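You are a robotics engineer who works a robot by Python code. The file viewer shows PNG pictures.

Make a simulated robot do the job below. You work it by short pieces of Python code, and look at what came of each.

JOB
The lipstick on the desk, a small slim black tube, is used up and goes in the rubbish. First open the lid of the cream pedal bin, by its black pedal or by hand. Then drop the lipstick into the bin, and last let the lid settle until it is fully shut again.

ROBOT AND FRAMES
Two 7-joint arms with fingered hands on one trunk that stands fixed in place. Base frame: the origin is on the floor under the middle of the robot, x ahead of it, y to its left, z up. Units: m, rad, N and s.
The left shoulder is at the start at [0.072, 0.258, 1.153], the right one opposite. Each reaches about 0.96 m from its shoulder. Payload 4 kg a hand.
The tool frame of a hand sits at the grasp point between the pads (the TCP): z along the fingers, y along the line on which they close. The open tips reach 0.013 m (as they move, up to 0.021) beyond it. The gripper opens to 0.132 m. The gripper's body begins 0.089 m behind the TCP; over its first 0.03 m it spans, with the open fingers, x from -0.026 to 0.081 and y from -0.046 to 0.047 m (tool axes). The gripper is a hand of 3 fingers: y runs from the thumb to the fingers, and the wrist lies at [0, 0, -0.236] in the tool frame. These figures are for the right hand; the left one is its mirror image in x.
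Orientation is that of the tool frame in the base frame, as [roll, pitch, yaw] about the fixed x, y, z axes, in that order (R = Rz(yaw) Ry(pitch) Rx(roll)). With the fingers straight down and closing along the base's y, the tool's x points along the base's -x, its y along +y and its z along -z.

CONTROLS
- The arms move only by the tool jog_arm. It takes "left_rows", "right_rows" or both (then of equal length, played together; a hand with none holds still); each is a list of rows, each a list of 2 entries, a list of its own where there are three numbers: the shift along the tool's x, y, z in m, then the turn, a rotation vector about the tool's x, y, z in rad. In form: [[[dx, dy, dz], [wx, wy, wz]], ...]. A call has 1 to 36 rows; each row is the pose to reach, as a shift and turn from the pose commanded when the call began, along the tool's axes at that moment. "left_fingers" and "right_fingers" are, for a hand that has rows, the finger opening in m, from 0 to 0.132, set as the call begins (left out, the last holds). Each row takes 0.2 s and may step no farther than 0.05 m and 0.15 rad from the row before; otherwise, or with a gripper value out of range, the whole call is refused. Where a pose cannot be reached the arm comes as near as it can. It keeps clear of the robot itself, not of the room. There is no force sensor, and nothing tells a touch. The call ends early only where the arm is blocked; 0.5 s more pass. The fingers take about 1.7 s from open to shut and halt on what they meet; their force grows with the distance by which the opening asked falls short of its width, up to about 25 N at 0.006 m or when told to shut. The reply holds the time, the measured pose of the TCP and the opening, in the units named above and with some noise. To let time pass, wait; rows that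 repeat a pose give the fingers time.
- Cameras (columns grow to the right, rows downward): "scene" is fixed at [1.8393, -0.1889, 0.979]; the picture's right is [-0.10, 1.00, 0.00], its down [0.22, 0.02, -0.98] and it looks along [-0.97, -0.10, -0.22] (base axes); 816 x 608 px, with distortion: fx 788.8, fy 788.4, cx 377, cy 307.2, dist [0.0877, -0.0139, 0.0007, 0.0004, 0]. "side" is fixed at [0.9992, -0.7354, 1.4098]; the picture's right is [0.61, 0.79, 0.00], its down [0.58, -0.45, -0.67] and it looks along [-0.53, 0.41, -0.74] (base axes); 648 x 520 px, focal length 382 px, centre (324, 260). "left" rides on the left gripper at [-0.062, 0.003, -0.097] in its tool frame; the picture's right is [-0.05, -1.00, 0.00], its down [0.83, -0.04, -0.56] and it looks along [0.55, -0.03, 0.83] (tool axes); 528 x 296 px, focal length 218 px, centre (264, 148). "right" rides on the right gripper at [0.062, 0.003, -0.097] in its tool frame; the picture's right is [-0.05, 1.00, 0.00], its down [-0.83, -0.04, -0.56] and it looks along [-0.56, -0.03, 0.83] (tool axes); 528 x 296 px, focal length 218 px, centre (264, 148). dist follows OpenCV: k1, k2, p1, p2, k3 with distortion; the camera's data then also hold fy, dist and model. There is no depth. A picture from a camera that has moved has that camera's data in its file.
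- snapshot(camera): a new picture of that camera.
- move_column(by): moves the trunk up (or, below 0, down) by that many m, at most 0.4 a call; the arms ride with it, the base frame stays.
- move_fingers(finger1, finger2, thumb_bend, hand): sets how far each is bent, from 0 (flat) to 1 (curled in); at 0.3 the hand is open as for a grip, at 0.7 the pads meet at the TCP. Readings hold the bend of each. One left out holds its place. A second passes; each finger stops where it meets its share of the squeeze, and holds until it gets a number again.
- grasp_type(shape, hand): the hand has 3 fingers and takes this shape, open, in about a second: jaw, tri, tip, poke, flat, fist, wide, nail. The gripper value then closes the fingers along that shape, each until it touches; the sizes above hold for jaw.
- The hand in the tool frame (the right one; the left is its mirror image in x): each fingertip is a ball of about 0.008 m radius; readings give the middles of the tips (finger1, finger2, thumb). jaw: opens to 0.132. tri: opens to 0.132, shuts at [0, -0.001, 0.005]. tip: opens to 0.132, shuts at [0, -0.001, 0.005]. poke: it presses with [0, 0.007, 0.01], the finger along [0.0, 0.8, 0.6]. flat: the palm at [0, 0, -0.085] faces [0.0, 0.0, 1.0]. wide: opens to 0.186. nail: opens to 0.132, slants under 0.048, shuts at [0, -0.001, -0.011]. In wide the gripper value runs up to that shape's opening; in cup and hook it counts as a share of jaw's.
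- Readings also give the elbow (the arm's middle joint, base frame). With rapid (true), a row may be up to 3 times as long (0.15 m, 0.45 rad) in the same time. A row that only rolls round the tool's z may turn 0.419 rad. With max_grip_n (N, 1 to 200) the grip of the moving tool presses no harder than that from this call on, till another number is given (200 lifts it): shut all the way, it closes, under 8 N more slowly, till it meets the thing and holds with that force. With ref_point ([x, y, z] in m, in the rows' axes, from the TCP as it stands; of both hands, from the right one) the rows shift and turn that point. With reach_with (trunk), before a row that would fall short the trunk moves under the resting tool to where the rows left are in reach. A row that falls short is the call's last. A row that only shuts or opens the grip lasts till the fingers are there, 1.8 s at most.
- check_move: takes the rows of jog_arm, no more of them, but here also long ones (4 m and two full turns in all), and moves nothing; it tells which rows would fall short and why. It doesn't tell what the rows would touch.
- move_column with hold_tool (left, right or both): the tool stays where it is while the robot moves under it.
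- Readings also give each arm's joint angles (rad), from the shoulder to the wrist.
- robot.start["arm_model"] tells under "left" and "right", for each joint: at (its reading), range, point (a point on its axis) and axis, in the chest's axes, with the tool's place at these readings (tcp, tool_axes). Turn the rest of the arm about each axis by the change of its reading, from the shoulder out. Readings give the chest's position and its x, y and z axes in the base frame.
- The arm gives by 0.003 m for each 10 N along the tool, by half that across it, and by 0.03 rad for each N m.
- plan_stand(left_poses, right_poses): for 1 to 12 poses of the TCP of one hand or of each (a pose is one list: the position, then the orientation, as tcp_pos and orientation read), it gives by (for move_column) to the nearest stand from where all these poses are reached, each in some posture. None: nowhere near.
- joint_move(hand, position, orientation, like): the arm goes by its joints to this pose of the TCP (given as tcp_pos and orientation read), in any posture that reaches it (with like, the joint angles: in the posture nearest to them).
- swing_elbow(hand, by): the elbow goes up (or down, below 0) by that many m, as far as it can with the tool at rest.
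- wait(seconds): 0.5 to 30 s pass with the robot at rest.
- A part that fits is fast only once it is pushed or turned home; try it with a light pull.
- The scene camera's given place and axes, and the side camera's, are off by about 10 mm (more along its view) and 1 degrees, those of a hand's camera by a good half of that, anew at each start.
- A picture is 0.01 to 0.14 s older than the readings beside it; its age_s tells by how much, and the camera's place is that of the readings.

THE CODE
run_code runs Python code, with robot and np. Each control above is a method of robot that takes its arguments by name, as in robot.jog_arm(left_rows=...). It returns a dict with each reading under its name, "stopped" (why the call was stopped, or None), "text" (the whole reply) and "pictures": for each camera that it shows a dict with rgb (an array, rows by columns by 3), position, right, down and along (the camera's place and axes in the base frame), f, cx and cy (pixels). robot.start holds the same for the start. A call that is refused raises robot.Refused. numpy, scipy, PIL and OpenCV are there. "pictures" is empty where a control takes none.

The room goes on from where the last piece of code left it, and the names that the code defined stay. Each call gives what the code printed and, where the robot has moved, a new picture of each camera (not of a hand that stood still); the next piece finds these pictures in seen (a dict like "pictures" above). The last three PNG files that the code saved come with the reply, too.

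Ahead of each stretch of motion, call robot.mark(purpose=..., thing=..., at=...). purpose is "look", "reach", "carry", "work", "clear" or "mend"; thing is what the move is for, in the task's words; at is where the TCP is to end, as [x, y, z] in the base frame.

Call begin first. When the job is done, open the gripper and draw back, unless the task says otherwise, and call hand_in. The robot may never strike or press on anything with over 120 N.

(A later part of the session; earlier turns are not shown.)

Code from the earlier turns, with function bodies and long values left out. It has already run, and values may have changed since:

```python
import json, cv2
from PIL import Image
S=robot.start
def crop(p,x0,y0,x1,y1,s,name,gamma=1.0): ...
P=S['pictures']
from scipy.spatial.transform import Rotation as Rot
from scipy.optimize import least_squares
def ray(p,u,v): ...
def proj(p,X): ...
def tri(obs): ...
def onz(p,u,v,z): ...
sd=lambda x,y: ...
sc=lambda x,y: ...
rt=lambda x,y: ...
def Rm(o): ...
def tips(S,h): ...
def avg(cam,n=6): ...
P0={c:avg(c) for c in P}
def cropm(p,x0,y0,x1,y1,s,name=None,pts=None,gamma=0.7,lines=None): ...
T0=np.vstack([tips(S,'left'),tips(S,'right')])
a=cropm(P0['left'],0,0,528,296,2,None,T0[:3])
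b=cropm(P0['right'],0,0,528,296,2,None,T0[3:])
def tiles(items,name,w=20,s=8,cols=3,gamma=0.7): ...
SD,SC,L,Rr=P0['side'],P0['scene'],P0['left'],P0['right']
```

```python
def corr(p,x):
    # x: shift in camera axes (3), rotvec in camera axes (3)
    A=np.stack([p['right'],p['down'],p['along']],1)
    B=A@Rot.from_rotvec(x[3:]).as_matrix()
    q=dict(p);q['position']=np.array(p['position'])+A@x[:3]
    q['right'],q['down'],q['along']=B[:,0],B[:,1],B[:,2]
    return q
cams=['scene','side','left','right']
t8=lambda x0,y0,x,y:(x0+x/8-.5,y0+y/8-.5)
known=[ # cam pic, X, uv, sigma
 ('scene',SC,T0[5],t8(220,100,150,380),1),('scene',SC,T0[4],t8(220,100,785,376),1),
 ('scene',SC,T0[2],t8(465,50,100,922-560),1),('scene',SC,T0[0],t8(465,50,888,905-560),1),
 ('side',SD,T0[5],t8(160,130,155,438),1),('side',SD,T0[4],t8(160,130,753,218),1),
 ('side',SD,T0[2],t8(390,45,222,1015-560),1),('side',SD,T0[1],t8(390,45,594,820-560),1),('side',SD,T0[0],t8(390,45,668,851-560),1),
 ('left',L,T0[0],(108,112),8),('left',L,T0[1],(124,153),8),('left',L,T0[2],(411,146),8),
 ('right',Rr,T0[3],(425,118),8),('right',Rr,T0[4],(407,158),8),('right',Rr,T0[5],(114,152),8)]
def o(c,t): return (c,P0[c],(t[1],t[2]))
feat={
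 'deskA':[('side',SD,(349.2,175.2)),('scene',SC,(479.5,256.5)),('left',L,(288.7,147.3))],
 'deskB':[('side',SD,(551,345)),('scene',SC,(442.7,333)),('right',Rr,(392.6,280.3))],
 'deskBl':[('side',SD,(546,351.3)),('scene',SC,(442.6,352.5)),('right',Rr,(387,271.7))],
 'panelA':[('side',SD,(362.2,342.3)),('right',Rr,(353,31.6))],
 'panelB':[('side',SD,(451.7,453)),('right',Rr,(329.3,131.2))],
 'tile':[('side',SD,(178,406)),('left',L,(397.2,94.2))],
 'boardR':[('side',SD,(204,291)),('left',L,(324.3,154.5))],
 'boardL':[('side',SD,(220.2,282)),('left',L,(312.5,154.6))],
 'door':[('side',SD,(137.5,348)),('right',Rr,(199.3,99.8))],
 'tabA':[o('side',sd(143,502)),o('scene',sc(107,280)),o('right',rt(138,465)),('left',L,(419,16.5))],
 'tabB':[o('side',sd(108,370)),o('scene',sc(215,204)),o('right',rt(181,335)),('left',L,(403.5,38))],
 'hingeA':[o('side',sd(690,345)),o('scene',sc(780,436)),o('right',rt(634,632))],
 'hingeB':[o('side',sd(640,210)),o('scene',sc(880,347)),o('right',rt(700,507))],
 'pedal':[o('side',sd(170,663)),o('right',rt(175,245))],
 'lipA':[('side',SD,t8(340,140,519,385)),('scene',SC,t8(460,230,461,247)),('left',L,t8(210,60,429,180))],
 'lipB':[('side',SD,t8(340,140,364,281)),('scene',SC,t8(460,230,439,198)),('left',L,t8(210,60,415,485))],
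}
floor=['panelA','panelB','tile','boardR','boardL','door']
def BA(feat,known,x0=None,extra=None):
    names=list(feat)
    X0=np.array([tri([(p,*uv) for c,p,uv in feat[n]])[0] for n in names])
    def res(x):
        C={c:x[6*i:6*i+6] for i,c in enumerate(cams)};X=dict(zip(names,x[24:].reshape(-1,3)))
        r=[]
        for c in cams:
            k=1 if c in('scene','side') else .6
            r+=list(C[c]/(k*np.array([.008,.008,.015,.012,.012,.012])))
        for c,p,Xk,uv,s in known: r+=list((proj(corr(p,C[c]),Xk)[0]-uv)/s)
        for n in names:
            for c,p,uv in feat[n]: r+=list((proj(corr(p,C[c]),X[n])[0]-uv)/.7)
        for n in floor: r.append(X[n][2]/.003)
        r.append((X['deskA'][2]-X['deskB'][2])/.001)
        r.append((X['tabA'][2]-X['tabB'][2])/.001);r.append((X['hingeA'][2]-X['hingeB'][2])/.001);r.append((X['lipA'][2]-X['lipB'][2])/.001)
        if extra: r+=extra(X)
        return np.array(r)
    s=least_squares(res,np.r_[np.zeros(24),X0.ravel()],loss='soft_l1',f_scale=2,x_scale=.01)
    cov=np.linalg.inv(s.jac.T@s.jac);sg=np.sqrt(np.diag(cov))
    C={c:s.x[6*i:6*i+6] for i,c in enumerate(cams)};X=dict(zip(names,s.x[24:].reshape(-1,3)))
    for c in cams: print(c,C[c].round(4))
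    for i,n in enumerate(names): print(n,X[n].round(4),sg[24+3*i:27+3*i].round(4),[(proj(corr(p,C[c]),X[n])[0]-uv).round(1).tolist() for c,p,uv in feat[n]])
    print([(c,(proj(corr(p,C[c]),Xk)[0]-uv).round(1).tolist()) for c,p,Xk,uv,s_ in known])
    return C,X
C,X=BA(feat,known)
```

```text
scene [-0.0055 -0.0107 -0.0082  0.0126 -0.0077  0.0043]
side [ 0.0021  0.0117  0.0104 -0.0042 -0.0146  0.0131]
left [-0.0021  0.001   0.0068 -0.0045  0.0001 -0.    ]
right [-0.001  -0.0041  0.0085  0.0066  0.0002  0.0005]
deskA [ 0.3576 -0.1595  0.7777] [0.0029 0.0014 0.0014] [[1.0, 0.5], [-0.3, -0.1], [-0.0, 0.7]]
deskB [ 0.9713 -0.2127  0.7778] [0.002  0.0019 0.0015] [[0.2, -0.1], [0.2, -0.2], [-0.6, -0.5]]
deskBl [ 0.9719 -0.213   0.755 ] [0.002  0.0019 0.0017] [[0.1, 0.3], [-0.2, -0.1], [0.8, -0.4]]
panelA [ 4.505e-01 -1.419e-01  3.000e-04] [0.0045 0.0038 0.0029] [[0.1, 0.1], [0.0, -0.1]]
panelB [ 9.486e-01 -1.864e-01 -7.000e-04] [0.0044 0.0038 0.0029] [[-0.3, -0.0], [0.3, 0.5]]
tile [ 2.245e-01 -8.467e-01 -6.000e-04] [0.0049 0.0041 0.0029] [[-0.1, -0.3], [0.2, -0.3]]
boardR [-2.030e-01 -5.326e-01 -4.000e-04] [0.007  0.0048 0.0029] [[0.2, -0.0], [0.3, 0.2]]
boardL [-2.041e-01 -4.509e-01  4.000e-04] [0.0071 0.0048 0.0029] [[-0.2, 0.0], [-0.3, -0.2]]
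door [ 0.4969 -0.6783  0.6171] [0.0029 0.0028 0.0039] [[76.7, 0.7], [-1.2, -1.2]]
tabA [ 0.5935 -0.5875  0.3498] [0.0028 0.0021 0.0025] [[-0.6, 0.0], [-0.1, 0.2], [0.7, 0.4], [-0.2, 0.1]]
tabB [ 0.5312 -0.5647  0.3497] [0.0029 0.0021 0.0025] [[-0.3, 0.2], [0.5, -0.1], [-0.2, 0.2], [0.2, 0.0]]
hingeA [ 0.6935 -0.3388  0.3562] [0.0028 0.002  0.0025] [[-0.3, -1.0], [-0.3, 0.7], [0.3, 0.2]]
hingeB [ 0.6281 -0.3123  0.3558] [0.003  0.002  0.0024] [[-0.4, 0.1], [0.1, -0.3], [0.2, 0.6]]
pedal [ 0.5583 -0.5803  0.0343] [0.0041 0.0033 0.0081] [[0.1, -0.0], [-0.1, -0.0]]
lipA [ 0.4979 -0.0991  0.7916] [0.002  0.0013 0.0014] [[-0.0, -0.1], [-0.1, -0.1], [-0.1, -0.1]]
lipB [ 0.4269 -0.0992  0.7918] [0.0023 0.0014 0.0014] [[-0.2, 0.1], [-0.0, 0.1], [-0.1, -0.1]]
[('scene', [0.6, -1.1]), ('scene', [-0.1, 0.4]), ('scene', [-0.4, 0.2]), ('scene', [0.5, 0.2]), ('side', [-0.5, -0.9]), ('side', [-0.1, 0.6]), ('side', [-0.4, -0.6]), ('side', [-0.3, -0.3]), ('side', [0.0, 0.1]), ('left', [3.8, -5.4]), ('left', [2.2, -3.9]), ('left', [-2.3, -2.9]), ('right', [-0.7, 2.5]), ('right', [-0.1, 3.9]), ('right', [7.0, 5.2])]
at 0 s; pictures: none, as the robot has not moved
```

```python
feat.pop('door');floor.remove('door')
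C,X=BA(feat,known)
cp=lambda c,p: corr(p,C[c])
Q0={c:cp(c,P0[c]) for c in cams}
tabc=(X['tabA']+X['tabB'])/2; hc=(X['hingeA']+X['hingeB'])/2
f=(tabc-hc);f[2]=0;Lh=np.linalg.norm(f);f/=Lh
print(tabc,hc,f,Lh,np.degrees(np.arctan2(f[1],f[0])))
# lid rim fit
def circ(c,r,n=90):
    a=np.linspace(0,2*np.pi,n);return np.array(c)+r*np.stack([np.cos(a),np.sin(a),0*a],1)
rim=[('side',sd(158,365)),('side',sd(420,113)),('side',sd(682,360)),('side',sd(420,617)),
('right',rt(186,480)),('right',rt(697,470)),('right',rt(450,228)),('right',rt(440,718)),
('scene',sc(135,385)),('scene',sc(470,540)),('scene',sc(250,497))]
def rr(x):
    out=[]
    for c,(p,u,v) in rim:
        q=proj(Q0[c],circ(x[:3],x[3],2000));out.append(np.min(np.linalg.norm(q-[u,v],axis=1)))
    return out
s=least_squares(rr,[.62,-.44,.35,.12],x_scale=.01,diff_step=1e-3);print(s.x,s.fun.round(1))
bc=s.x[:3];br=s.x[3]
lines=[circ(bc,br),circ([bc[0],bc[1],0],br),np.array([X['tabA'],X['tabB']]),np.array([X['hingeA'],X['hingeB']])]
cropm(Q0['side'],260,320,400,470,6,'a.png',lines=lines)
cropm(Q0['scene'],210,460,410,608,5,'b.png',lines=lines)
cropm(Q0['right'],230,30,350,150,7,'c.png',lines=lines)
```

```text
scene [-0.0052 -0.0104 -0.0073  0.0131 -0.0082  0.0058]
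side [-0.0014  0.0084  0.0101 -0.0078 -0.0109  0.0145]
left [-0.0016  0.0013  0.006  -0.0017 -0.0001  0.0011]
right [ 0.001  -0.0024  0.0121  0.005  -0.001  -0.0017]
deskA [ 0.3588 -0.16    0.7778] [0.0029 0.0014 0.0014] [[0.9, 0.5], [-0.3, -0.1], [-0.0, 0.7]]
deskB [ 0.9714 -0.2129  0.778 ] [0.0019 0.0019 0.0014] [[0.1, -0.1], [0.2, -0.1], [-0.8, -0.3]]
deskBl [ 0.9721 -0.2132  0.7551] [0.002  0.0019 0.0016] [[0.1, 0.2], [-0.2, -0.1], [0.6, -0.3]]
panelA [ 0.4546 -0.1431  0.0005] [0.0043 0.0038 0.0029] [[0.0, 0.3], [0.1, -0.2]]
panelB [ 9.520e-01 -1.877e-01 -8.000e-04] [0.0043 0.0037 0.0029] [[-0.2, -0.1], [0.2, 0.5]]
tile [ 2.267e-01 -8.466e-01 -2.000e-04] [0.0047 0.004  0.0028] [[-0.1, -0.2], [0.1, -0.2]]
boardR [-1.986e-01 -5.315e-01 -3.000e-04] [0.0068 0.0048 0.0029] [[0.1, -0.0], [0.2, 0.2]]
boardL [-0.1995 -0.4499  0.0005] [0.0069 0.0048 0.0029] [[-0.3, 0.0], [-0.4, -0.3]]
tabA [ 0.5957 -0.5876  0.3521] [0.0027 0.0021 0.0025] [[-0.2, 0.1], [-0.1, 0.1], [0.3, 0.1], [-0.1, 0.1]]
tabB [ 0.5336 -0.5648  0.352 ] [0.0027 0.002  0.0025] [[0.1, 0.3], [0.5, -0.1], [-0.5, -0.1], [0.3, -0.1]]
hingeA [ 0.6954 -0.3396  0.358 ] [0.0027 0.002  0.0024] [[-0.1, -1.1], [-0.4, 0.7], [0.2, 0.1]]
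hingeB [ 0.6303 -0.3131  0.3576] [0.0028 0.002  0.0024] [[-0.3, 0.1], [0.1, -0.3], [0.2, 0.5]]
pedal [ 0.5618 -0.5812  0.0391] [0.004  0.0033 0.0081] [[0.2, -0.1], [-0.3, -0.1]]
lipA [ 0.499  -0.0997  0.7918] [0.002  0.0013 0.0014] [[-0.0, -0.0], [-0.1, -0.1], [-0.1, -0.0]]
lipB [ 0.4281 -0.0997  0.792 ] [0.0023 0.0013 0.0014] [[-0.2, 0.1], [0.0, 0.1], [-0.1, -0.1]]
[('scene', [0.5, -0.7]), ('scene', [-0.1, 0.6]), ('scene', [-0.5, 0.1]), ('scene', [0.5, -0.0]), ('side', [-0.3, -0.4]), ('side', [0.1, 0.9]), ('side', [-0.2, -0.4]), ('side', [-0.2, -0.2]), ('side', [0.1, 0.1]), ('left', [4.0, -4.8]), ('left', [2.3, -3.7]), ('left', [-4.3, -3.0]), ('right', [1.3, -2.4]), ('right', [0.9, 0.9]), ('right', [-1.6, 1.3])]
[ 0.56463067 -0.57618546  0.35204073] [ 0.66286249 -0.32634858  0.35780618] [-0.36591572 -0.93064799  0.        ] 0.2684547578955282 -111.4639486054495
[ 0.61731794 -0.4401168   0.34775237  0.12613987] [0.3 1.  0.7 0.7 0.1 0.2 0.8 0.7 0.1 0.8 0.2]
at 0 s; pictures: a.png, b.png, c.png
```

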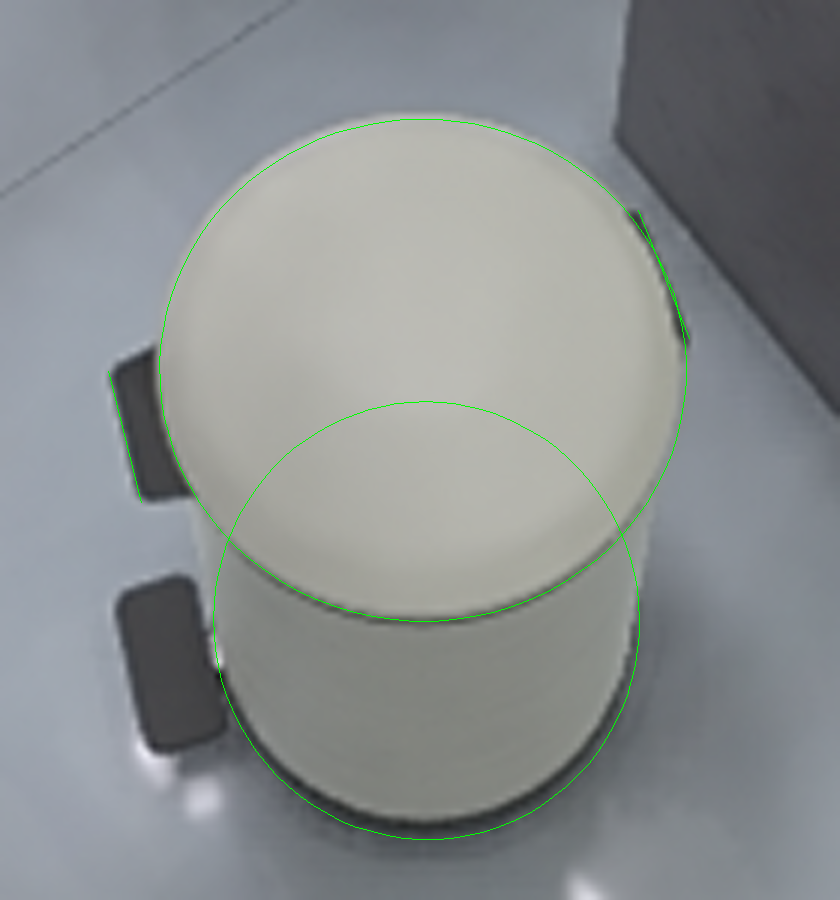

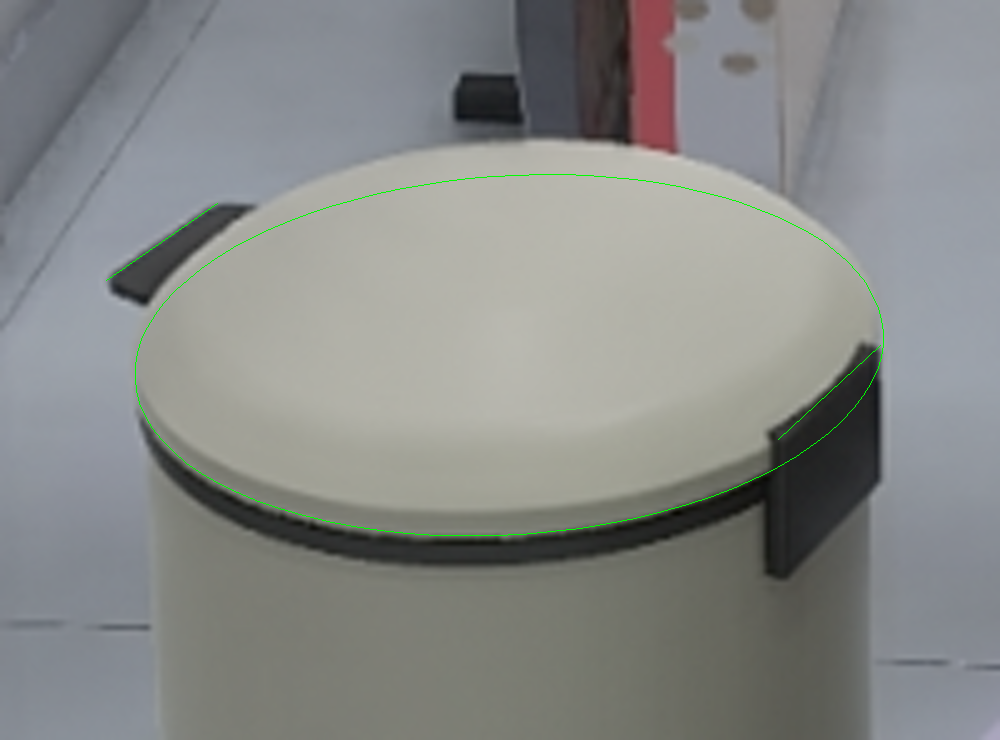

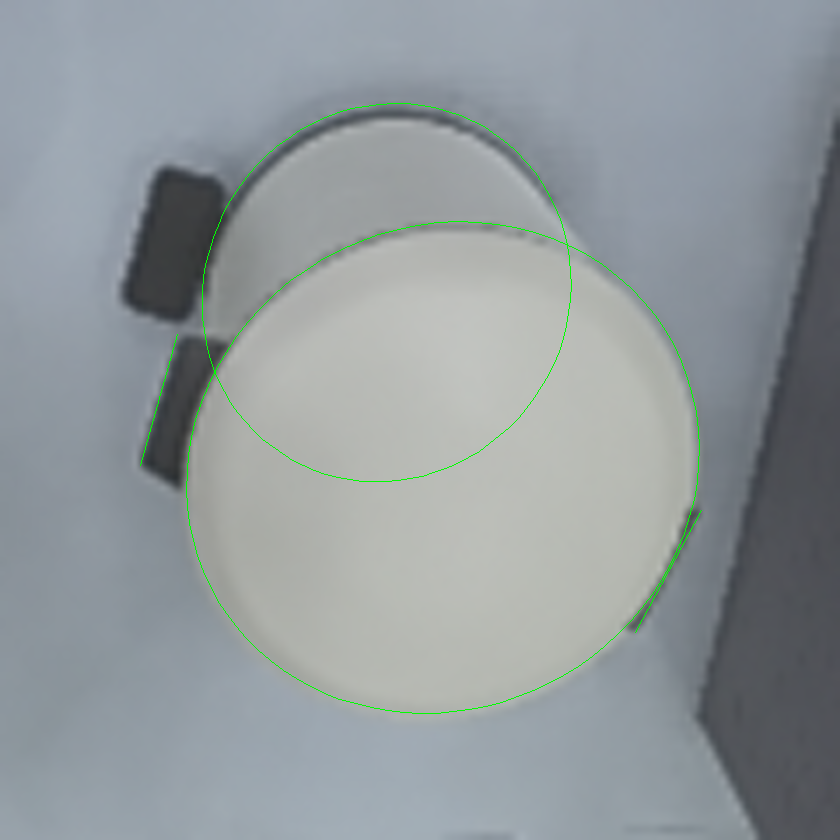

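```python
def frame(z,y):
    z=np.array(z,float);z/=np.linalg.norm(z);y=np.array(y,float);y-=z*(y@z);y/=np.linalg.norm(y)
    return np.stack([np.cross(y,z),y,z],1)
def pose(p,R): return [float(a) for a in list(p)+list(Rot.from_matrix(R).as_euler('xyz'))]
def ps(h,poses):
    try:
        r=robot.plan_stand(**{h+'_poses':poses});return r['text']
    except robot.Refused as e: return 'REF '+str(e)
print('pedal',ps('right',[pose([.56,-.585,.05],frame([.4,-.2,-1],[0,1,0]))]))
print('pedal',ps('right',[pose([.56,-.585,.05],frame([.0,0,-1],[0,1,0]))]))
for z in (.15,.25,.34):
    print('tab',z,ps('right',[pose([.56,-.585,z],frame([.4,-.2,-1],[0,1,0]))]))
    print('tab down',z,ps('right',[pose([.56,-.585,z],frame([.0,0,-1],[0,1,0]))]))
for z in (.45,.55,.65,.75):
    print('left',z,ps('left',[pose([.58,-.45,z],frame([.4,-.5,-.7],[1,1,0]))]))
    print('left',z,ps('left',[pose([.58,-.45,z],frame([.4,-.5,-.7],[-1,-1,0]))]))
print('lip R',ps('right',[pose([.464,-.1,.795],frame([0,0,-1],[0,1,0]))]))
print('lip L',ps('left',[pose([.464,-.1,.795],frame([0,0,-1],[0,1,0]))]))
```

```text
pedal by: None
pedal by: None
tab 0.15 by: None
tab down 0.15 by: None
tab 0.25 by: None
tab down 0.25 by: None
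tab 0.34 by: -0.1
tab down 0.34 by: None
left 0.45 by: None
left 0.45 by: None
left 0.55 by: None
left 0.55 by: None
left 0.65 by: None
left 0.65 by: None
left 0.75 by: None
left 0.75 by: None
lip R by: 0.0
lip L by: 0.0
at 0 s; pictures: scene, side
```

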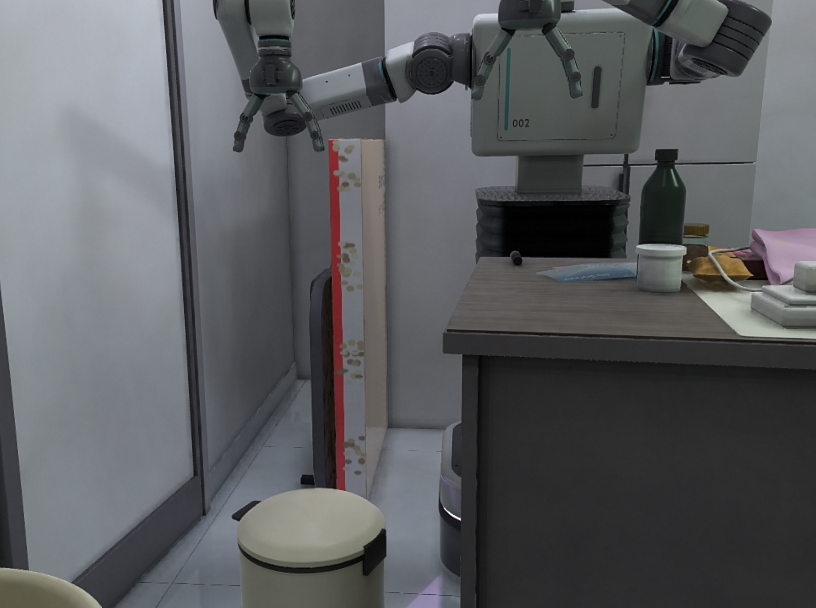

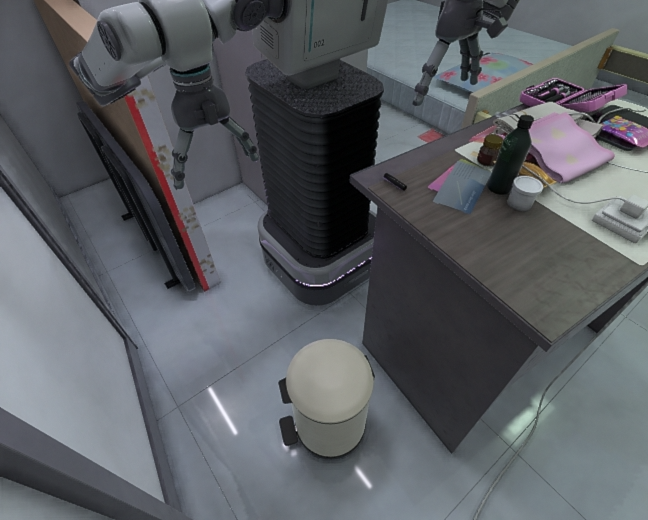

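```python
AM=S['arm_model']
def fk(h,q,chest_p,chest_R,full=False):
    m=AM[h];R=np.eye(3);t=np.zeros(3);pts=[];axs=[]
    for i in range(7):
        p=np.array(m['point'][i]);a=np.array(m['axis'][i]);a=a/np.linalg.norm(a)
        pts.append(R@p+t);axs.append(R@a)
        Ri=Rot.from_rotvec(a*(q[i]-m['at'][i])).as_matrix()
        t=R@(p-Ri@p)+t;R=R@Ri
    tcp=R@np.array(m['tcp'])+t;Rt=R@np.array(m['tool_axes']).T
    tcp=chest_p+chest_R@tcp;Rt=chest_R@Rt
    if full: return tcp,Rt,chest_p+np.array(pts)@chest_R.T,np.array(axs)@chest_R.T
    return tcp,Rt
cP=np.array(S['chest position']);cR=np.array(S['chest axes']).T
for h in('left','right'):
    a=fk(h,S[h+'_joint angles'],cP,cR,True);print(a[0].round(4),a[1].round(3),a[2].round(3))
def ik(h,p,R,q0,cP,cR,w=1e-3,margin=0.03):
    rg=np.array(AM[h]['range']);lo,hi=rg[:,0]+margin,rg[:,1]-margin
    q0=np.clip(q0,lo+1e-4,hi-1e-4)
    def r(q):
        t,Rt=fk(h,q,cP,cR);return np.r_[t-p,.3*Rot.from_matrix(Rt@R.T).as_rotvec(),w*(q-q0)]
    s=least_squares(r,q0,bounds=(lo,hi),xtol=1e-6,ftol=1e-6);return s.x,np.linalg.norm(s.fun[:3]),np.linalg.norm(s.fun[3:6])/.3
# probe plan_stand along a reach direction
for z in (.34,.32,.30,.28,.26):
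    print(z,ps('right',[pose([.56,-.585,z],frame([.5,-.35,-.7],[0,1,0]))]))
for d in ([.5,0,-.7],[.7,0,-.7],[.7,.2,-.7],[.8,0,-.5],[.8,.3,-.5],[1,0,-.2],[1,0,0],[.3,.3,-.8],[.2,0,-1],[.5,.5,-.5]):
    print(d,[ps('right',[pose([.56,-.585,.34],frame(d,y))]) for y in ([0,1,0],[0,-1,0],[0,0,1],[0,0,-1])])
```

```text
[ 0.549  -0.0943  1.0667] [[-1.     0.003  0.001]
 [ 0.003  1.    -0.   ]
 [-0.001 -0.    -1.   ]] [[ 0.073  0.186  1.153]
 [ 0.073  0.259  1.153]
 [ 0.175  0.259  1.147]
 [ 0.413  0.23   1.146]
 [ 0.457  0.125  1.194]
 [ 0.549 -0.094  1.303]
 [ 0.549 -0.094  1.248]]
[ 0.3922 -0.5249  0.9908] [[-1.     0.002  0.004]
 [ 0.002  1.    -0.002]
 [-0.004 -0.002 -1.   ]] [[ 0.073 -0.184  1.153]
 [ 0.073 -0.257  1.153]
 [ 0.06  -0.354  1.125]
 [ 0.058 -0.588  1.069]
 [ 0.17  -0.609  1.117]
 [ 0.391 -0.525  1.227]
 [ 0.392 -0.525  1.172]]
0.34 by: -0.1
0.32 by: -0.1
0.3 by: -0.1
0.28 by: None
0.26 by: None
[0.5, 0, -0.7] ['by: -0.1', 'by: -0.1', 'by: -0.1', 'by: -0.1']
[0.7, 0, -0.7] ['by: -0.1', 'by: -0.1', 'by: -0.1', 'by: -0.1']
[0.7, 0.2, -0.7] ['by: None', 'by: None', 'by: None', 'by: None']
[0.8, 0, -0.5] ['by: None', 'by: None', 'by: None', 'by: None']
[0.8, 0.3, -0.5] ['by: None', 'by: None', 'by: None', 'by: None']
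[1, 0, -0.2] ['by: None', 'by: None', 'by: None', 'by: None']
solution.py:74: UserWarning: Gimbal lock detected. Setting third angle to zero since it is not possible to uniquely determine all angles.
[1, 0, 0] ['by: None', 'by: None', 'by: None', 'by: None']
[0.3, 0.3, -0.8] ['by: None', 'by: None', 'by: None', 'by: None']
[0.2, 0, -1] ['by: -0.1', 'by: -0.1', 'by: -0.1', 'by: -0.1']
[0.5, 0.5, -0.5] ['by: None', 'by: None', 'by: None', 'by: None']
at 0 s; pictures: scene, side
```

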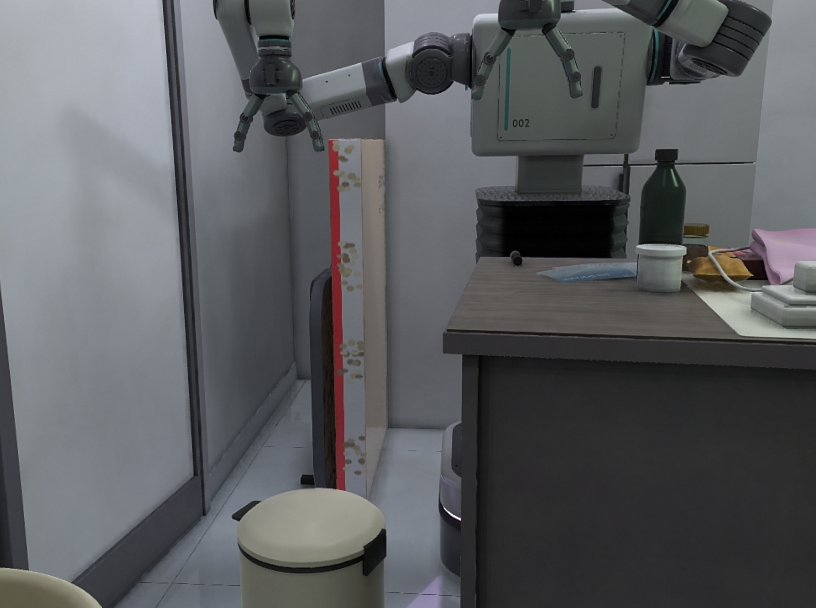

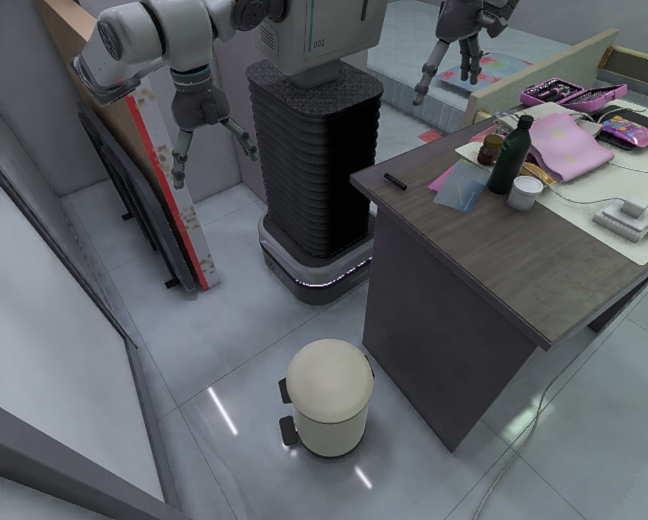

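```python
def by(h,p,R):
    t=robot.plan_stand(**{h+'_poses':[pose(p,R)]});return t['by']
sh=np.array([.073,-.257,1.05]);W=[]
for d in ([.6,-.4,-.7],[.2,-.3,-.93],[.85,-.1,-.5],[.2,-.8,-.55],[.6,.0,-.8],[.65,-.6,-.45]):
    d=np.array(d)/np.linalg.norm(d);R=frame(d,[0,1,0]);lo,hi=.85,1.25
    for i in range(8):
        m=(lo+hi)/2;b=by('right',sh+d*m,R)
        if b is None: hi=m
        else: lo=m;bb=b
    W.append(sh+d*lo);print(d.round(2),round(lo,3),bb)
W=np.array(W);s=least_squares(lambda x:np.linalg.norm(W-np.array([x[0],-.257,x[1]]),axis=1)-x[2],[.07,1.05,.95]);print(s.x,s.fun.round(3))
print('bottle top',tri([(Q0['scene'],667,150),(Q0['side'],526,117)]))
print('jar top',tri([(Q0['scene'],696,227),(Q0['side'],494,139),(Q0['left'],56,42)]))
print('white pot',tri([(Q0['scene'],661,247),(Q0['side'],528,184)]))
print('board top',tri([(Q0['scene'],328.5,139.5),(Q0['side'],124,96)]))
for uv in [(470,95),(617,30)]: print('green',[onz(Q0['side'],*uv,z) for z in(.8,.9)])
print('sheets',[onz(Q0['left'],*uv,.785) for uv in [(230,63),(250,32),(135,73)]])
```

```text
[ 0.6 -0.4 -0.7] 0.967 -0.1
[ 0.2  -0.3  -0.93] 0.952 -0.1
[ 0.86 -0.1  -0.5 ] 0.977 -0.1
[ 0.2  -0.81 -0.55] 0.945 -0.1
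[ 0.6  0.  -0.8] 0.969 -0.1
[ 0.65 -0.6  -0.45] 0.966 -0.1
[0.12025188 1.03364916 0.92787307] [ 0. -0. -0. -0. -0. -0.]
bottle top (array([0.6423, 0.0951, 0.9732]), [array([ 0.1, -0.1]), array([-0. ,  0.1])])
jar top (array([0.5547, 0.1663, 0.8531]), [array([-0.7,  0.5]), array([0.4, 0. ]), array([-0.6,  0.6])])
white pot (array([0.7129, 0.0793, 0.8425]), [array([-0.3,  0.4]), array([ 0.2, -0.3])])
board top (array([-0.0683, -0.5336,  0.9797]), [array([-8. ,  6.9]), array([ 4.7, -9. ])])
green [array([0.2935, 0.4257, 0.8   ]), array([0.4116, 0.231 , 0.9   ])]
green [array([0.315 , 1.4093, 0.8   ]), array([0.4294, 1.0497, 0.9   ])]
sheets [array([ 0.5251, -0.0445,  0.785 ]), array([ 0.5715, -0.0764,  0.785 ]), array([0.5013, 0.1146, 0.785 ])]
at 0 s; pictures: scene, side
```

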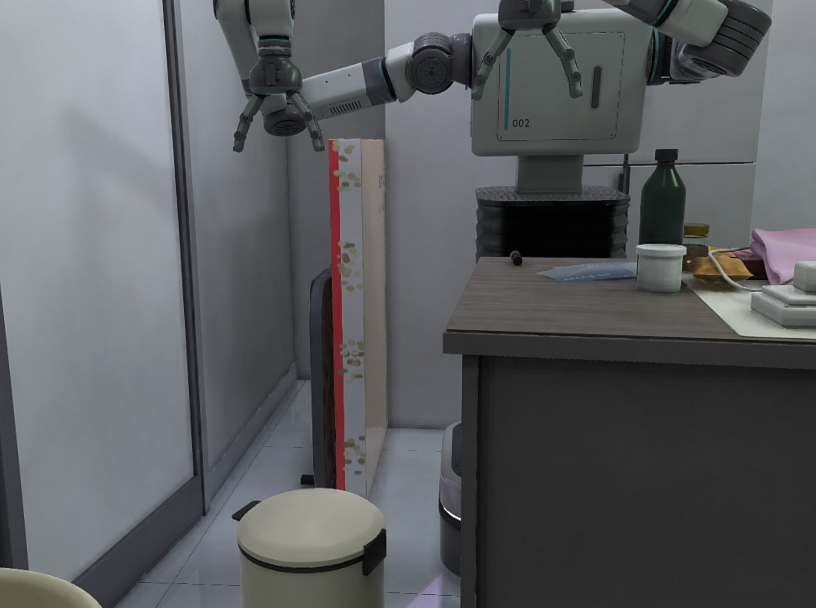

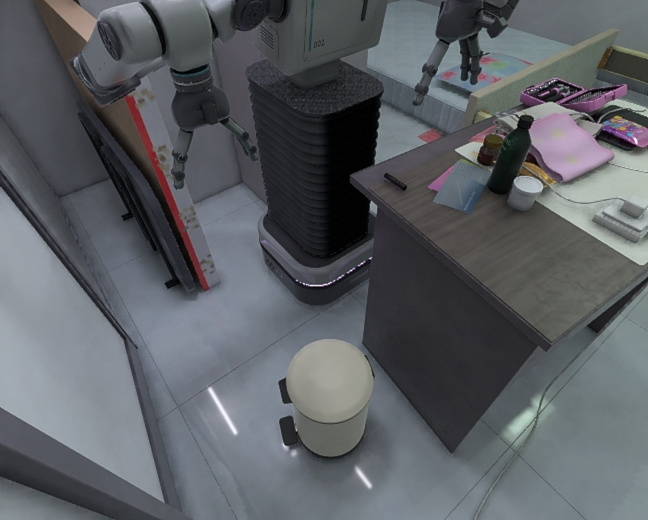

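```python
from scipy.spatial.transform import Slerp
from scipy.interpolate import CubicSpline
cmd={h:(np.array(S[h+'_tcp_pos']),Rm(S[h+'_orientation'])) for h in('left','right')}
def rows_for(h,poses):
    p0,R0=cmd[h]
    return [[(R0.T@(p-p0)).tolist(),Rot.from_matrix(R0.T@R).as_rotvec().tolist()] for p,R in poses]
def ease(n):
    t=np.linspace(0,1,n+1)[1:];return .5*(t*t*(3-2*t))+.5*t
def path(h,pts,R1,n):
    p0,R0=cmd[h];B=[p0]+[np.array(p,float) for p in pts];sl=Slerp([0,1],Rot.from_matrix([R0,R1]));out=[]
    for t in ease(n):
        b=list(B)
        while len(b)>1: b=[(1-t)*b[i]+t*b[i+1] for i in range(len(b)-1)]
        out.append((b[0],sl(min(t,1)).as_matrix()))
    return out
def steps(h,poses):
    a=[cmd[h]]+poses
    return max(np.linalg.norm(a[i+1][0]-a[i][0]) for i in range(len(poses))),max(Rot.from_matrix(a[i][1].T@a[i+1][1]).magnitude() for i in range(len(poses)))
def sim(h,poses,q,cP,cR,show=3):
    q=np.array(q)
    for i,(p,R) in enumerate(poses):
        q,e,er=ik(h,p,R,q,cP,cR,margin=0)
        if i%show==0 or i==len(poses)-1:
            F=fk(h,q,cP,cR,True);print(i,p.round(3),q.round(2),round(e,4),round(er,3),'elb',F[2][3].round(2),'wr',F[2][5].round(2))
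    return q
Rdown=frame([0,0,-1],[0,1,0])
RL=frame([.75,-.35,-.55],[.3,1,0])
pl=path('left',[[.58,.1,1.2],[.62,.28,1.22]],RL,15)
pr=path('right',[[.43,-.36,.98],[.464,-.12,.95],[.464,-.0997,.86]],Rdown,15)
print(steps('left',pl),steps('right',pr))
sim('left',pl,S['left_joint angles'],cP,cR);sim('right',pr,S['right_joint angles'],cP,cR)
print(robot.check_move(left_rows=rows_for('left',pl),right_rows=rows_for('right',pr))['text'])
```

```text
(np.float64(0.03502868587168976), 0.08685027019075191) (np.float64(0.04507531446441921), 0.0003556447510764611)
0 [ 0.555 -0.083  1.074] [ 1.71  0.03 -1.11  1.52  1.45 -2.01  3.  ] 0.0 0.0 elb [0.41 0.24 1.15] wr [ 0.55 -0.08  1.31]
3 [ 0.566 -0.012  1.118] [ 1.71  0.25 -1.05  1.77  1.41 -2.    2.93] 0.0 0.0 elb [0.41 0.32 1.15] wr [0.52 0.   1.35]
6 [0.58  0.079 1.164] [ 1.68  0.52 -0.93  2.01  1.33 -1.93  2.74] 0.0 0.0 elb [0.38 0.4  1.15] wr [0.48 0.11 1.38]
9 [0.597 0.172 1.198] [ 1.57  0.8  -0.78  2.16  1.27 -1.74  2.49] 0.0 0.0 elb [0.33 0.49 1.13] wr [0.46 0.23 1.38]
12 [0.613 0.247 1.215] [ 1.4   1.05 -0.61  2.21  1.27 -1.47  2.26] 0.0 0.0 elb [0.26 0.54 1.11] wr [0.44 0.32 1.36]
14 [0.62 0.28 1.22] [ 1.29  1.16 -0.53  2.22  1.31 -1.3   2.15] 0.0 0.0 elb [0.22 0.56 1.11] wr [0.44 0.36 1.35]
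0 [ 0.399 -0.508  0.986] [-0.24  1.29  0.79  1.9  -1.71  1.98  1.72] 0.0 0.0 elb [ 0.06 -0.59  1.08] wr [ 0.4  -0.51  1.22]
3 [ 0.417 -0.409  0.978] [-0.28  1.55  0.64  2.02 -1.51  1.74  2.02] 0.0 0.0 elb [ 0.1  -0.6   1.15] wr [ 0.42 -0.41  1.21]
6 [ 0.439 -0.28   0.959] [-0.51  2.01  0.7   2.07 -1.3   1.37  2.33] 0.0 0.0 elb [ 0.2  -0.56  1.26] wr [ 0.44 -0.28  1.2 ]
9 [ 0.456 -0.168  0.925] [-0.71  2.38  0.81  1.99 -1.22  1.17  2.55] 0.0 0.0 elb [ 0.29 -0.48  1.3 ] wr [ 0.46 -0.17  1.16]
12 [ 0.463 -0.11   0.883] [-0.86  2.56  0.87  1.91 -1.25  1.08  2.66] 0.0 0.0 elb [ 0.34 -0.42  1.29] wr [ 0.46 -0.11  1.12]
14 [ 0.464 -0.1    0.86 ] [-0.98  2.57  0.95  1.88 -1.34  1.11  2.71] 0.0 0.0 elb [ 0.35 -0.42  1.25] wr [ 0.46 -0.1   1.1 ]
every row is in reach
left fingertips at the last pose, as now bent (base frame): [[0.656, 0.346, 1.223], [0.644, 0.35, 1.203], [0.592, 0.211, 1.224]]
right fingertips at the last pose, as now bent (base frame): [[0.451, -0.025, 0.857], [0.475, -0.025, 0.858], [0.463, -0.174, 0.858]]
at 0 s; pictures: scene, side
```

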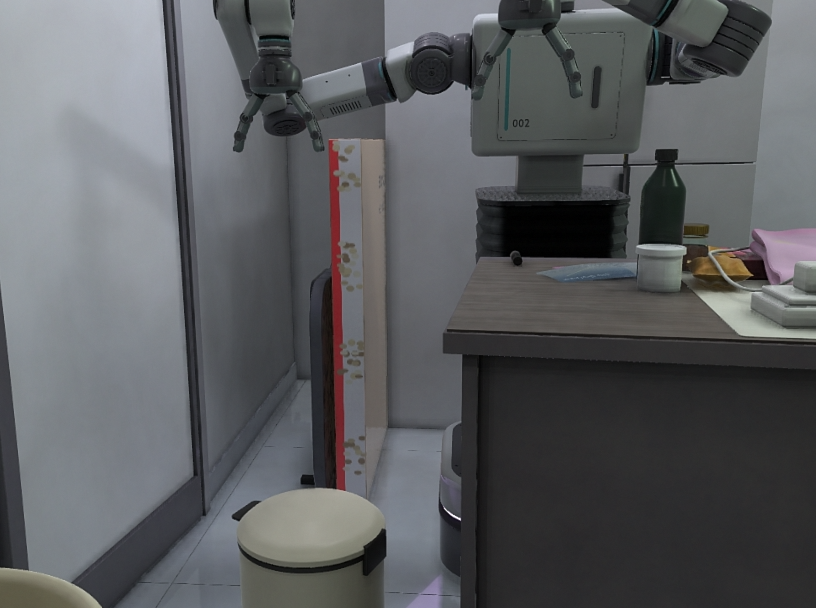

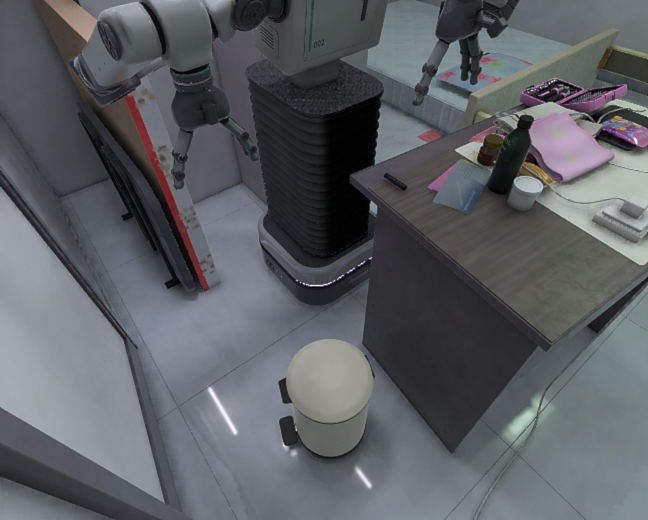

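```python
def show(r,keys=('stopped','time_s','right_tcp_pos','right_orientation','right_gripper_width','right_bend','right_fingertips','right_joint angles','right_elbow','left_tcp_pos','left_elbow','chest position','chest axes','trunk travel left (down, up)')):
    for k in keys: print(k,r.get(k))
def go(right=None,left=None,**kw):
    global last
    a={}
    if right: a['right_rows']=rows_for('right',right)
    if left: a['left_rows']=rows_for('left',left)
    r=robot.jog_arm(**a,**kw);last=r
    for h,pp in(('right',right),('left',left)):
        if pp:
            if r['stopped']: cmd[h]=(np.array(r[h+'_tcp_pos']),Rm(r[h+'_orientation']))
            else: cmd[h]=pp[-1]
    return r
robot.mark(purpose='reach',thing='lipstick',at=[.464,-.0997,.80])
r=robot.grasp_type(shape='nail',hand='right');print(r['right_fingertips'],r['right_bend'])
pr=path('right',[[.43,-.36,.98],[.464,-.12,.94],[.464,-.0997,.835]],Rdown,16)
pl=path('left',[[.58,.1,1.2],[.62,.28,1.22]],RL,16)
r=go(pr,pl,right_fingers=0.028);print(r['text'])
```

```text
[[0.0123, 0.0737, 0.0049], [-0.0122, 0.0735, 0.0054], [-0.0005, -0.0749, 0.0039]] [0.3, 0.3, 0.3]
time_s: 5.2
left_tcp_pos: [0.6181, 0.282, 1.2213]
left_orientation: [-3.017, 0.981, 2.853]
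left_gripper_width: 0.132
left_shape: jaw
left_bend: [0.3, 0.3, 0.3]
left_fingertips: [[-0.0121, 0.0739, 0.0046], [0.0119, 0.0739, 0.0039], [0.0004, -0.0754, 0.004]]
left_joint angles: [1.71, 1.335, -1.004, 2.234, 1.41, -1.114, 2.194]
left_elbow: [0.1739, 0.5816, 1.1669]
right_tcp_pos: [0.4631, -0.0982, 0.8379]
right_orientation: [-3.14, -0.003, 3.141]
right_gripper_width: 0.0287
right_shape: nail
right_bend: [0.66, 0.66, 0.51]
right_fingertips: [[0.0122, 0.022, -0.0114], [-0.0118, 0.022, -0.0108], [0.0003, -0.0228, -0.0115]]
right_joint angles: [-1.061, 2.559, 0.991, 1.873, -1.414, 1.121, 2.745]
right_elbow: [0.3571, -0.4215, 1.2352]
left joints allow a turn about the tool's z of: [5.061, -0.698]
right joints allow a turn about the tool's z of: [0.175, -5.76]
trunk travel left (down, up): [-0.19, 0.271]
chest position: [0.0369, 0.0015, 1.1616]
chest axes: [[0.9821, -0.0001, -0.1884], [0.0, 1.0, -0.0009], [0.1884, 0.0009, 0.9821]]
at 5 s; pictures: scene, right, left, side
```

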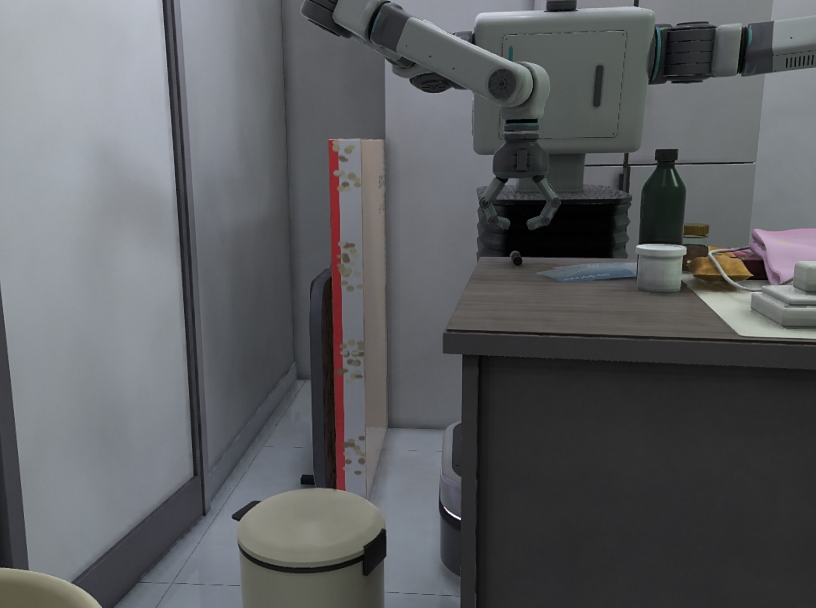

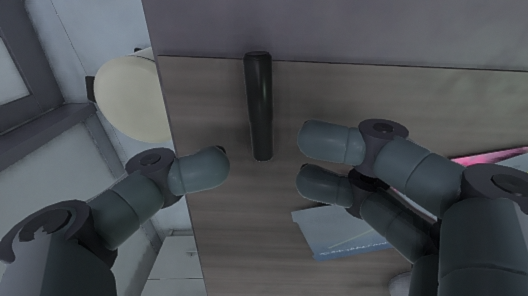

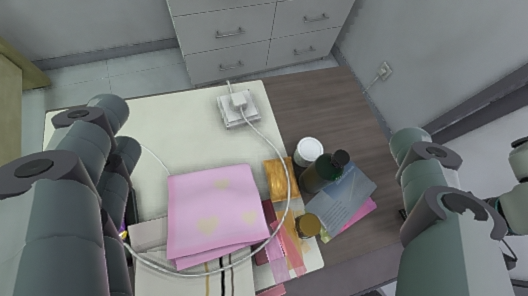

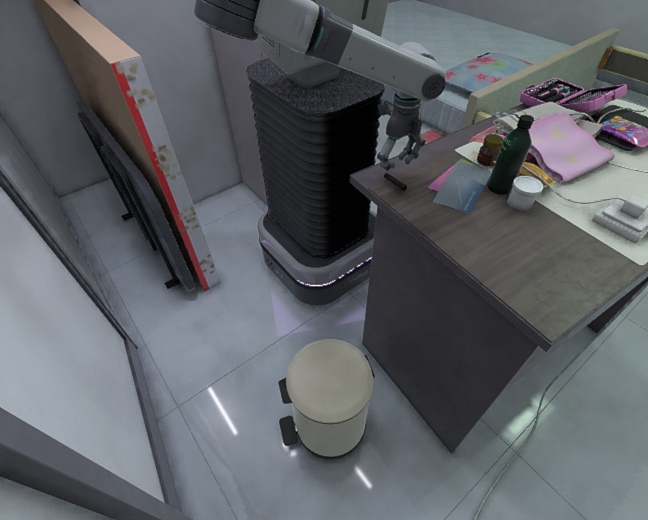

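```python
S1=last;P1={c:avg(c) for c in('scene','side','right')};Q1={c:cp(c,P1[c]) for c in P1}
T1=tips(S1,'right');print(T1)
pts=np.vstack([T1,X['lipA'],X['lipB']])
cropm(Q1['scene'],470,160,580,280,9,'a.png',pts,gamma=.55)
cropm(Q1['right'],130,20,400,230,4,'b.png',pts)
cropm(Q1['side'],360,110,450,205,10,'c.png',pts)
```

```text
[[ 0.4509472  -0.07617467  0.8493015 ]
 [ 0.47494529 -0.07618984  0.8486295 ]
 [ 0.46282111 -0.12098149  0.84943715]]
at 5 s; pictures: a.png, b.png, c.png
```

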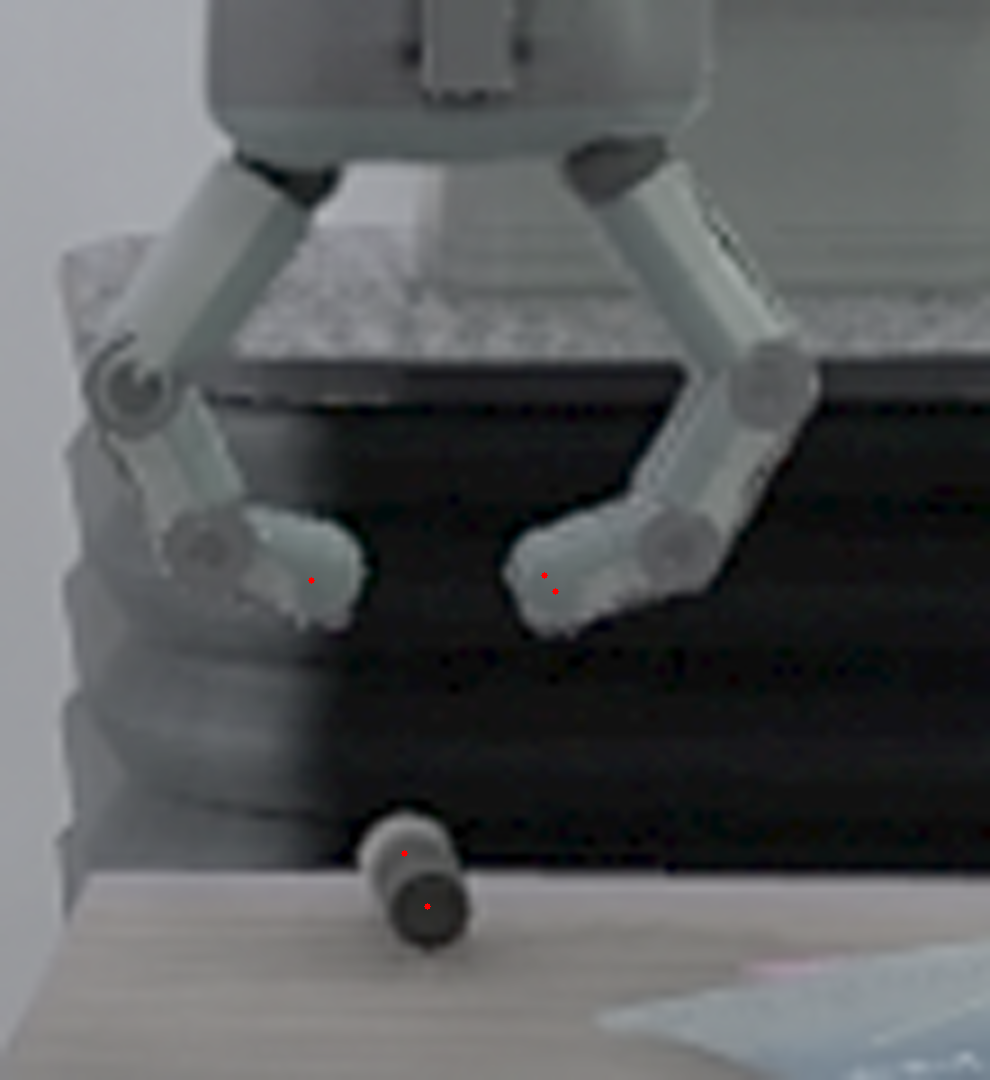

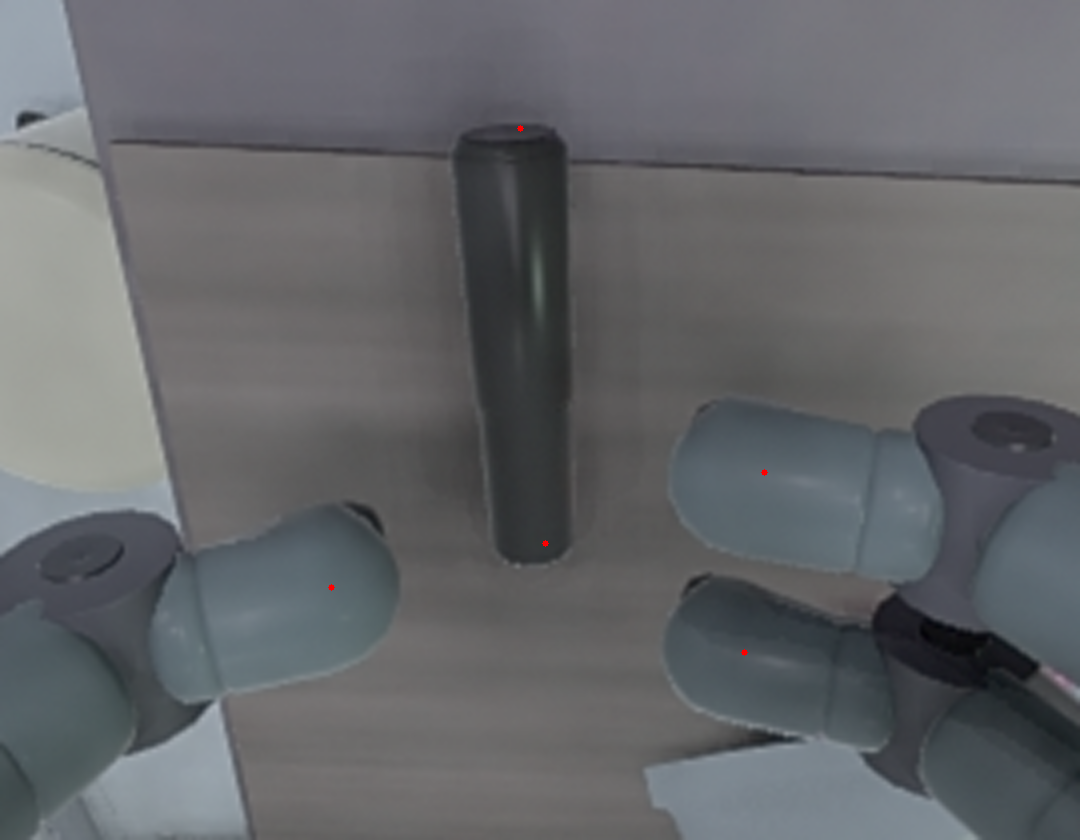

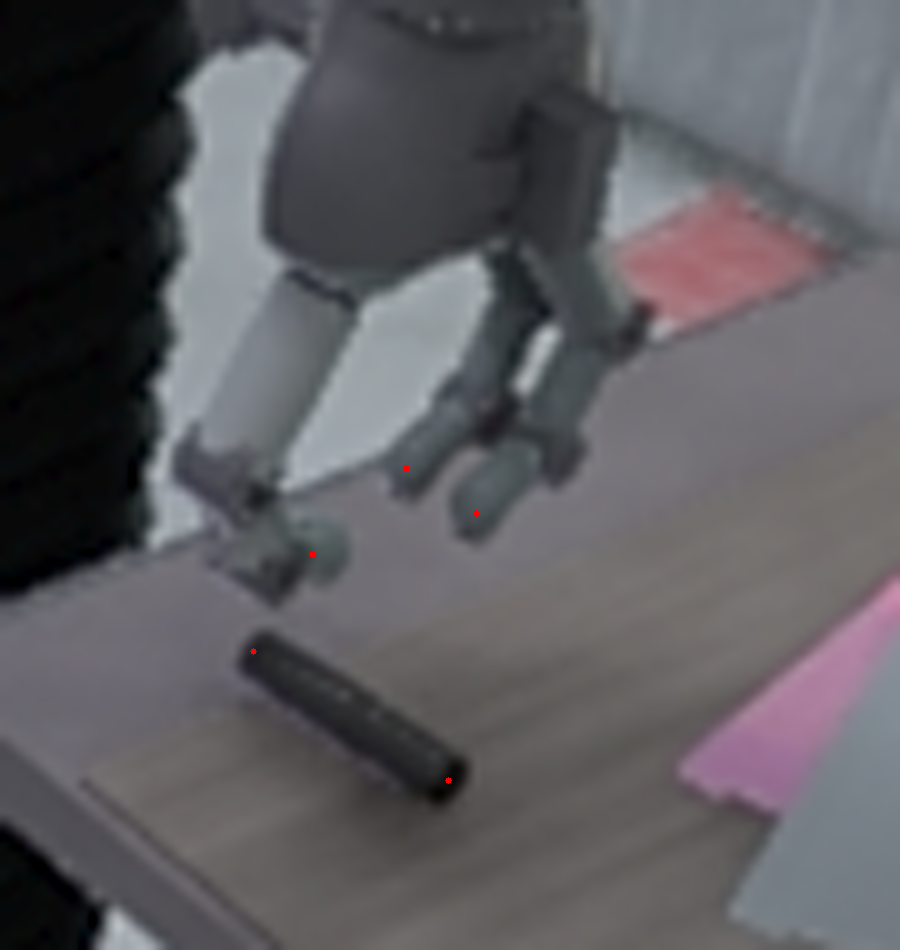

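```python
t4=lambda x,y:(130+x/4-.5,20+y/4-.5)
print('plate corner',tri([(Q1['right'],*t4(108,141)),(Q1['side'],360+7.8-.5,110+78-.5)]))
print('sheet corner',tri([(Q1['right'],*t4(644,768)),(Q1['side'],360+73-.5,110+91.5-.5),(Q1['scene'],470+595/9-.5,160+1020/9-.5)]))
p0,R0=cmd['right']
d=np.array([.001,-.002,-.0572])
poses=[(p0+d*np.array([min(1,2*s),min(1,2*s),s]),R0) for s in (.25,.55,.78,.92,1.0)]
r=go(poses);show(r,('stopped','right_tcp_pos','right_orientation','right_fingertips'))
Qs=cp('scene',avg('scene',4))
cropm(Qs,470,200,580,290,9,'a.png',np.vstack([tips(r,'right'),X['lipA'],X['lipB']]),gamma=.55)
```

```text
plate corner (array([ 0.4288, -0.1623,  0.7812]), [array([0.8, 0.7]), array([-0.2, -0.1])])
sheet corner (array([ 0.5733, -0.0768,  0.7826]), [array([2.8, 0.9]), array([-0.3,  0.3]), array([-1.1,  0. ])])
stopped None
right_tcp_pos [0.4635, -0.1016, 0.7933]
right_orientation [3.142, 0.003, 3.14]
right_fingertips [[0.0122, 0.022, -0.0114], [-0.0118, 0.022, -0.0108], [0.0003, -0.0228, -0.0115]]
at 6 s; pictures: scene, right, side, a.png
```

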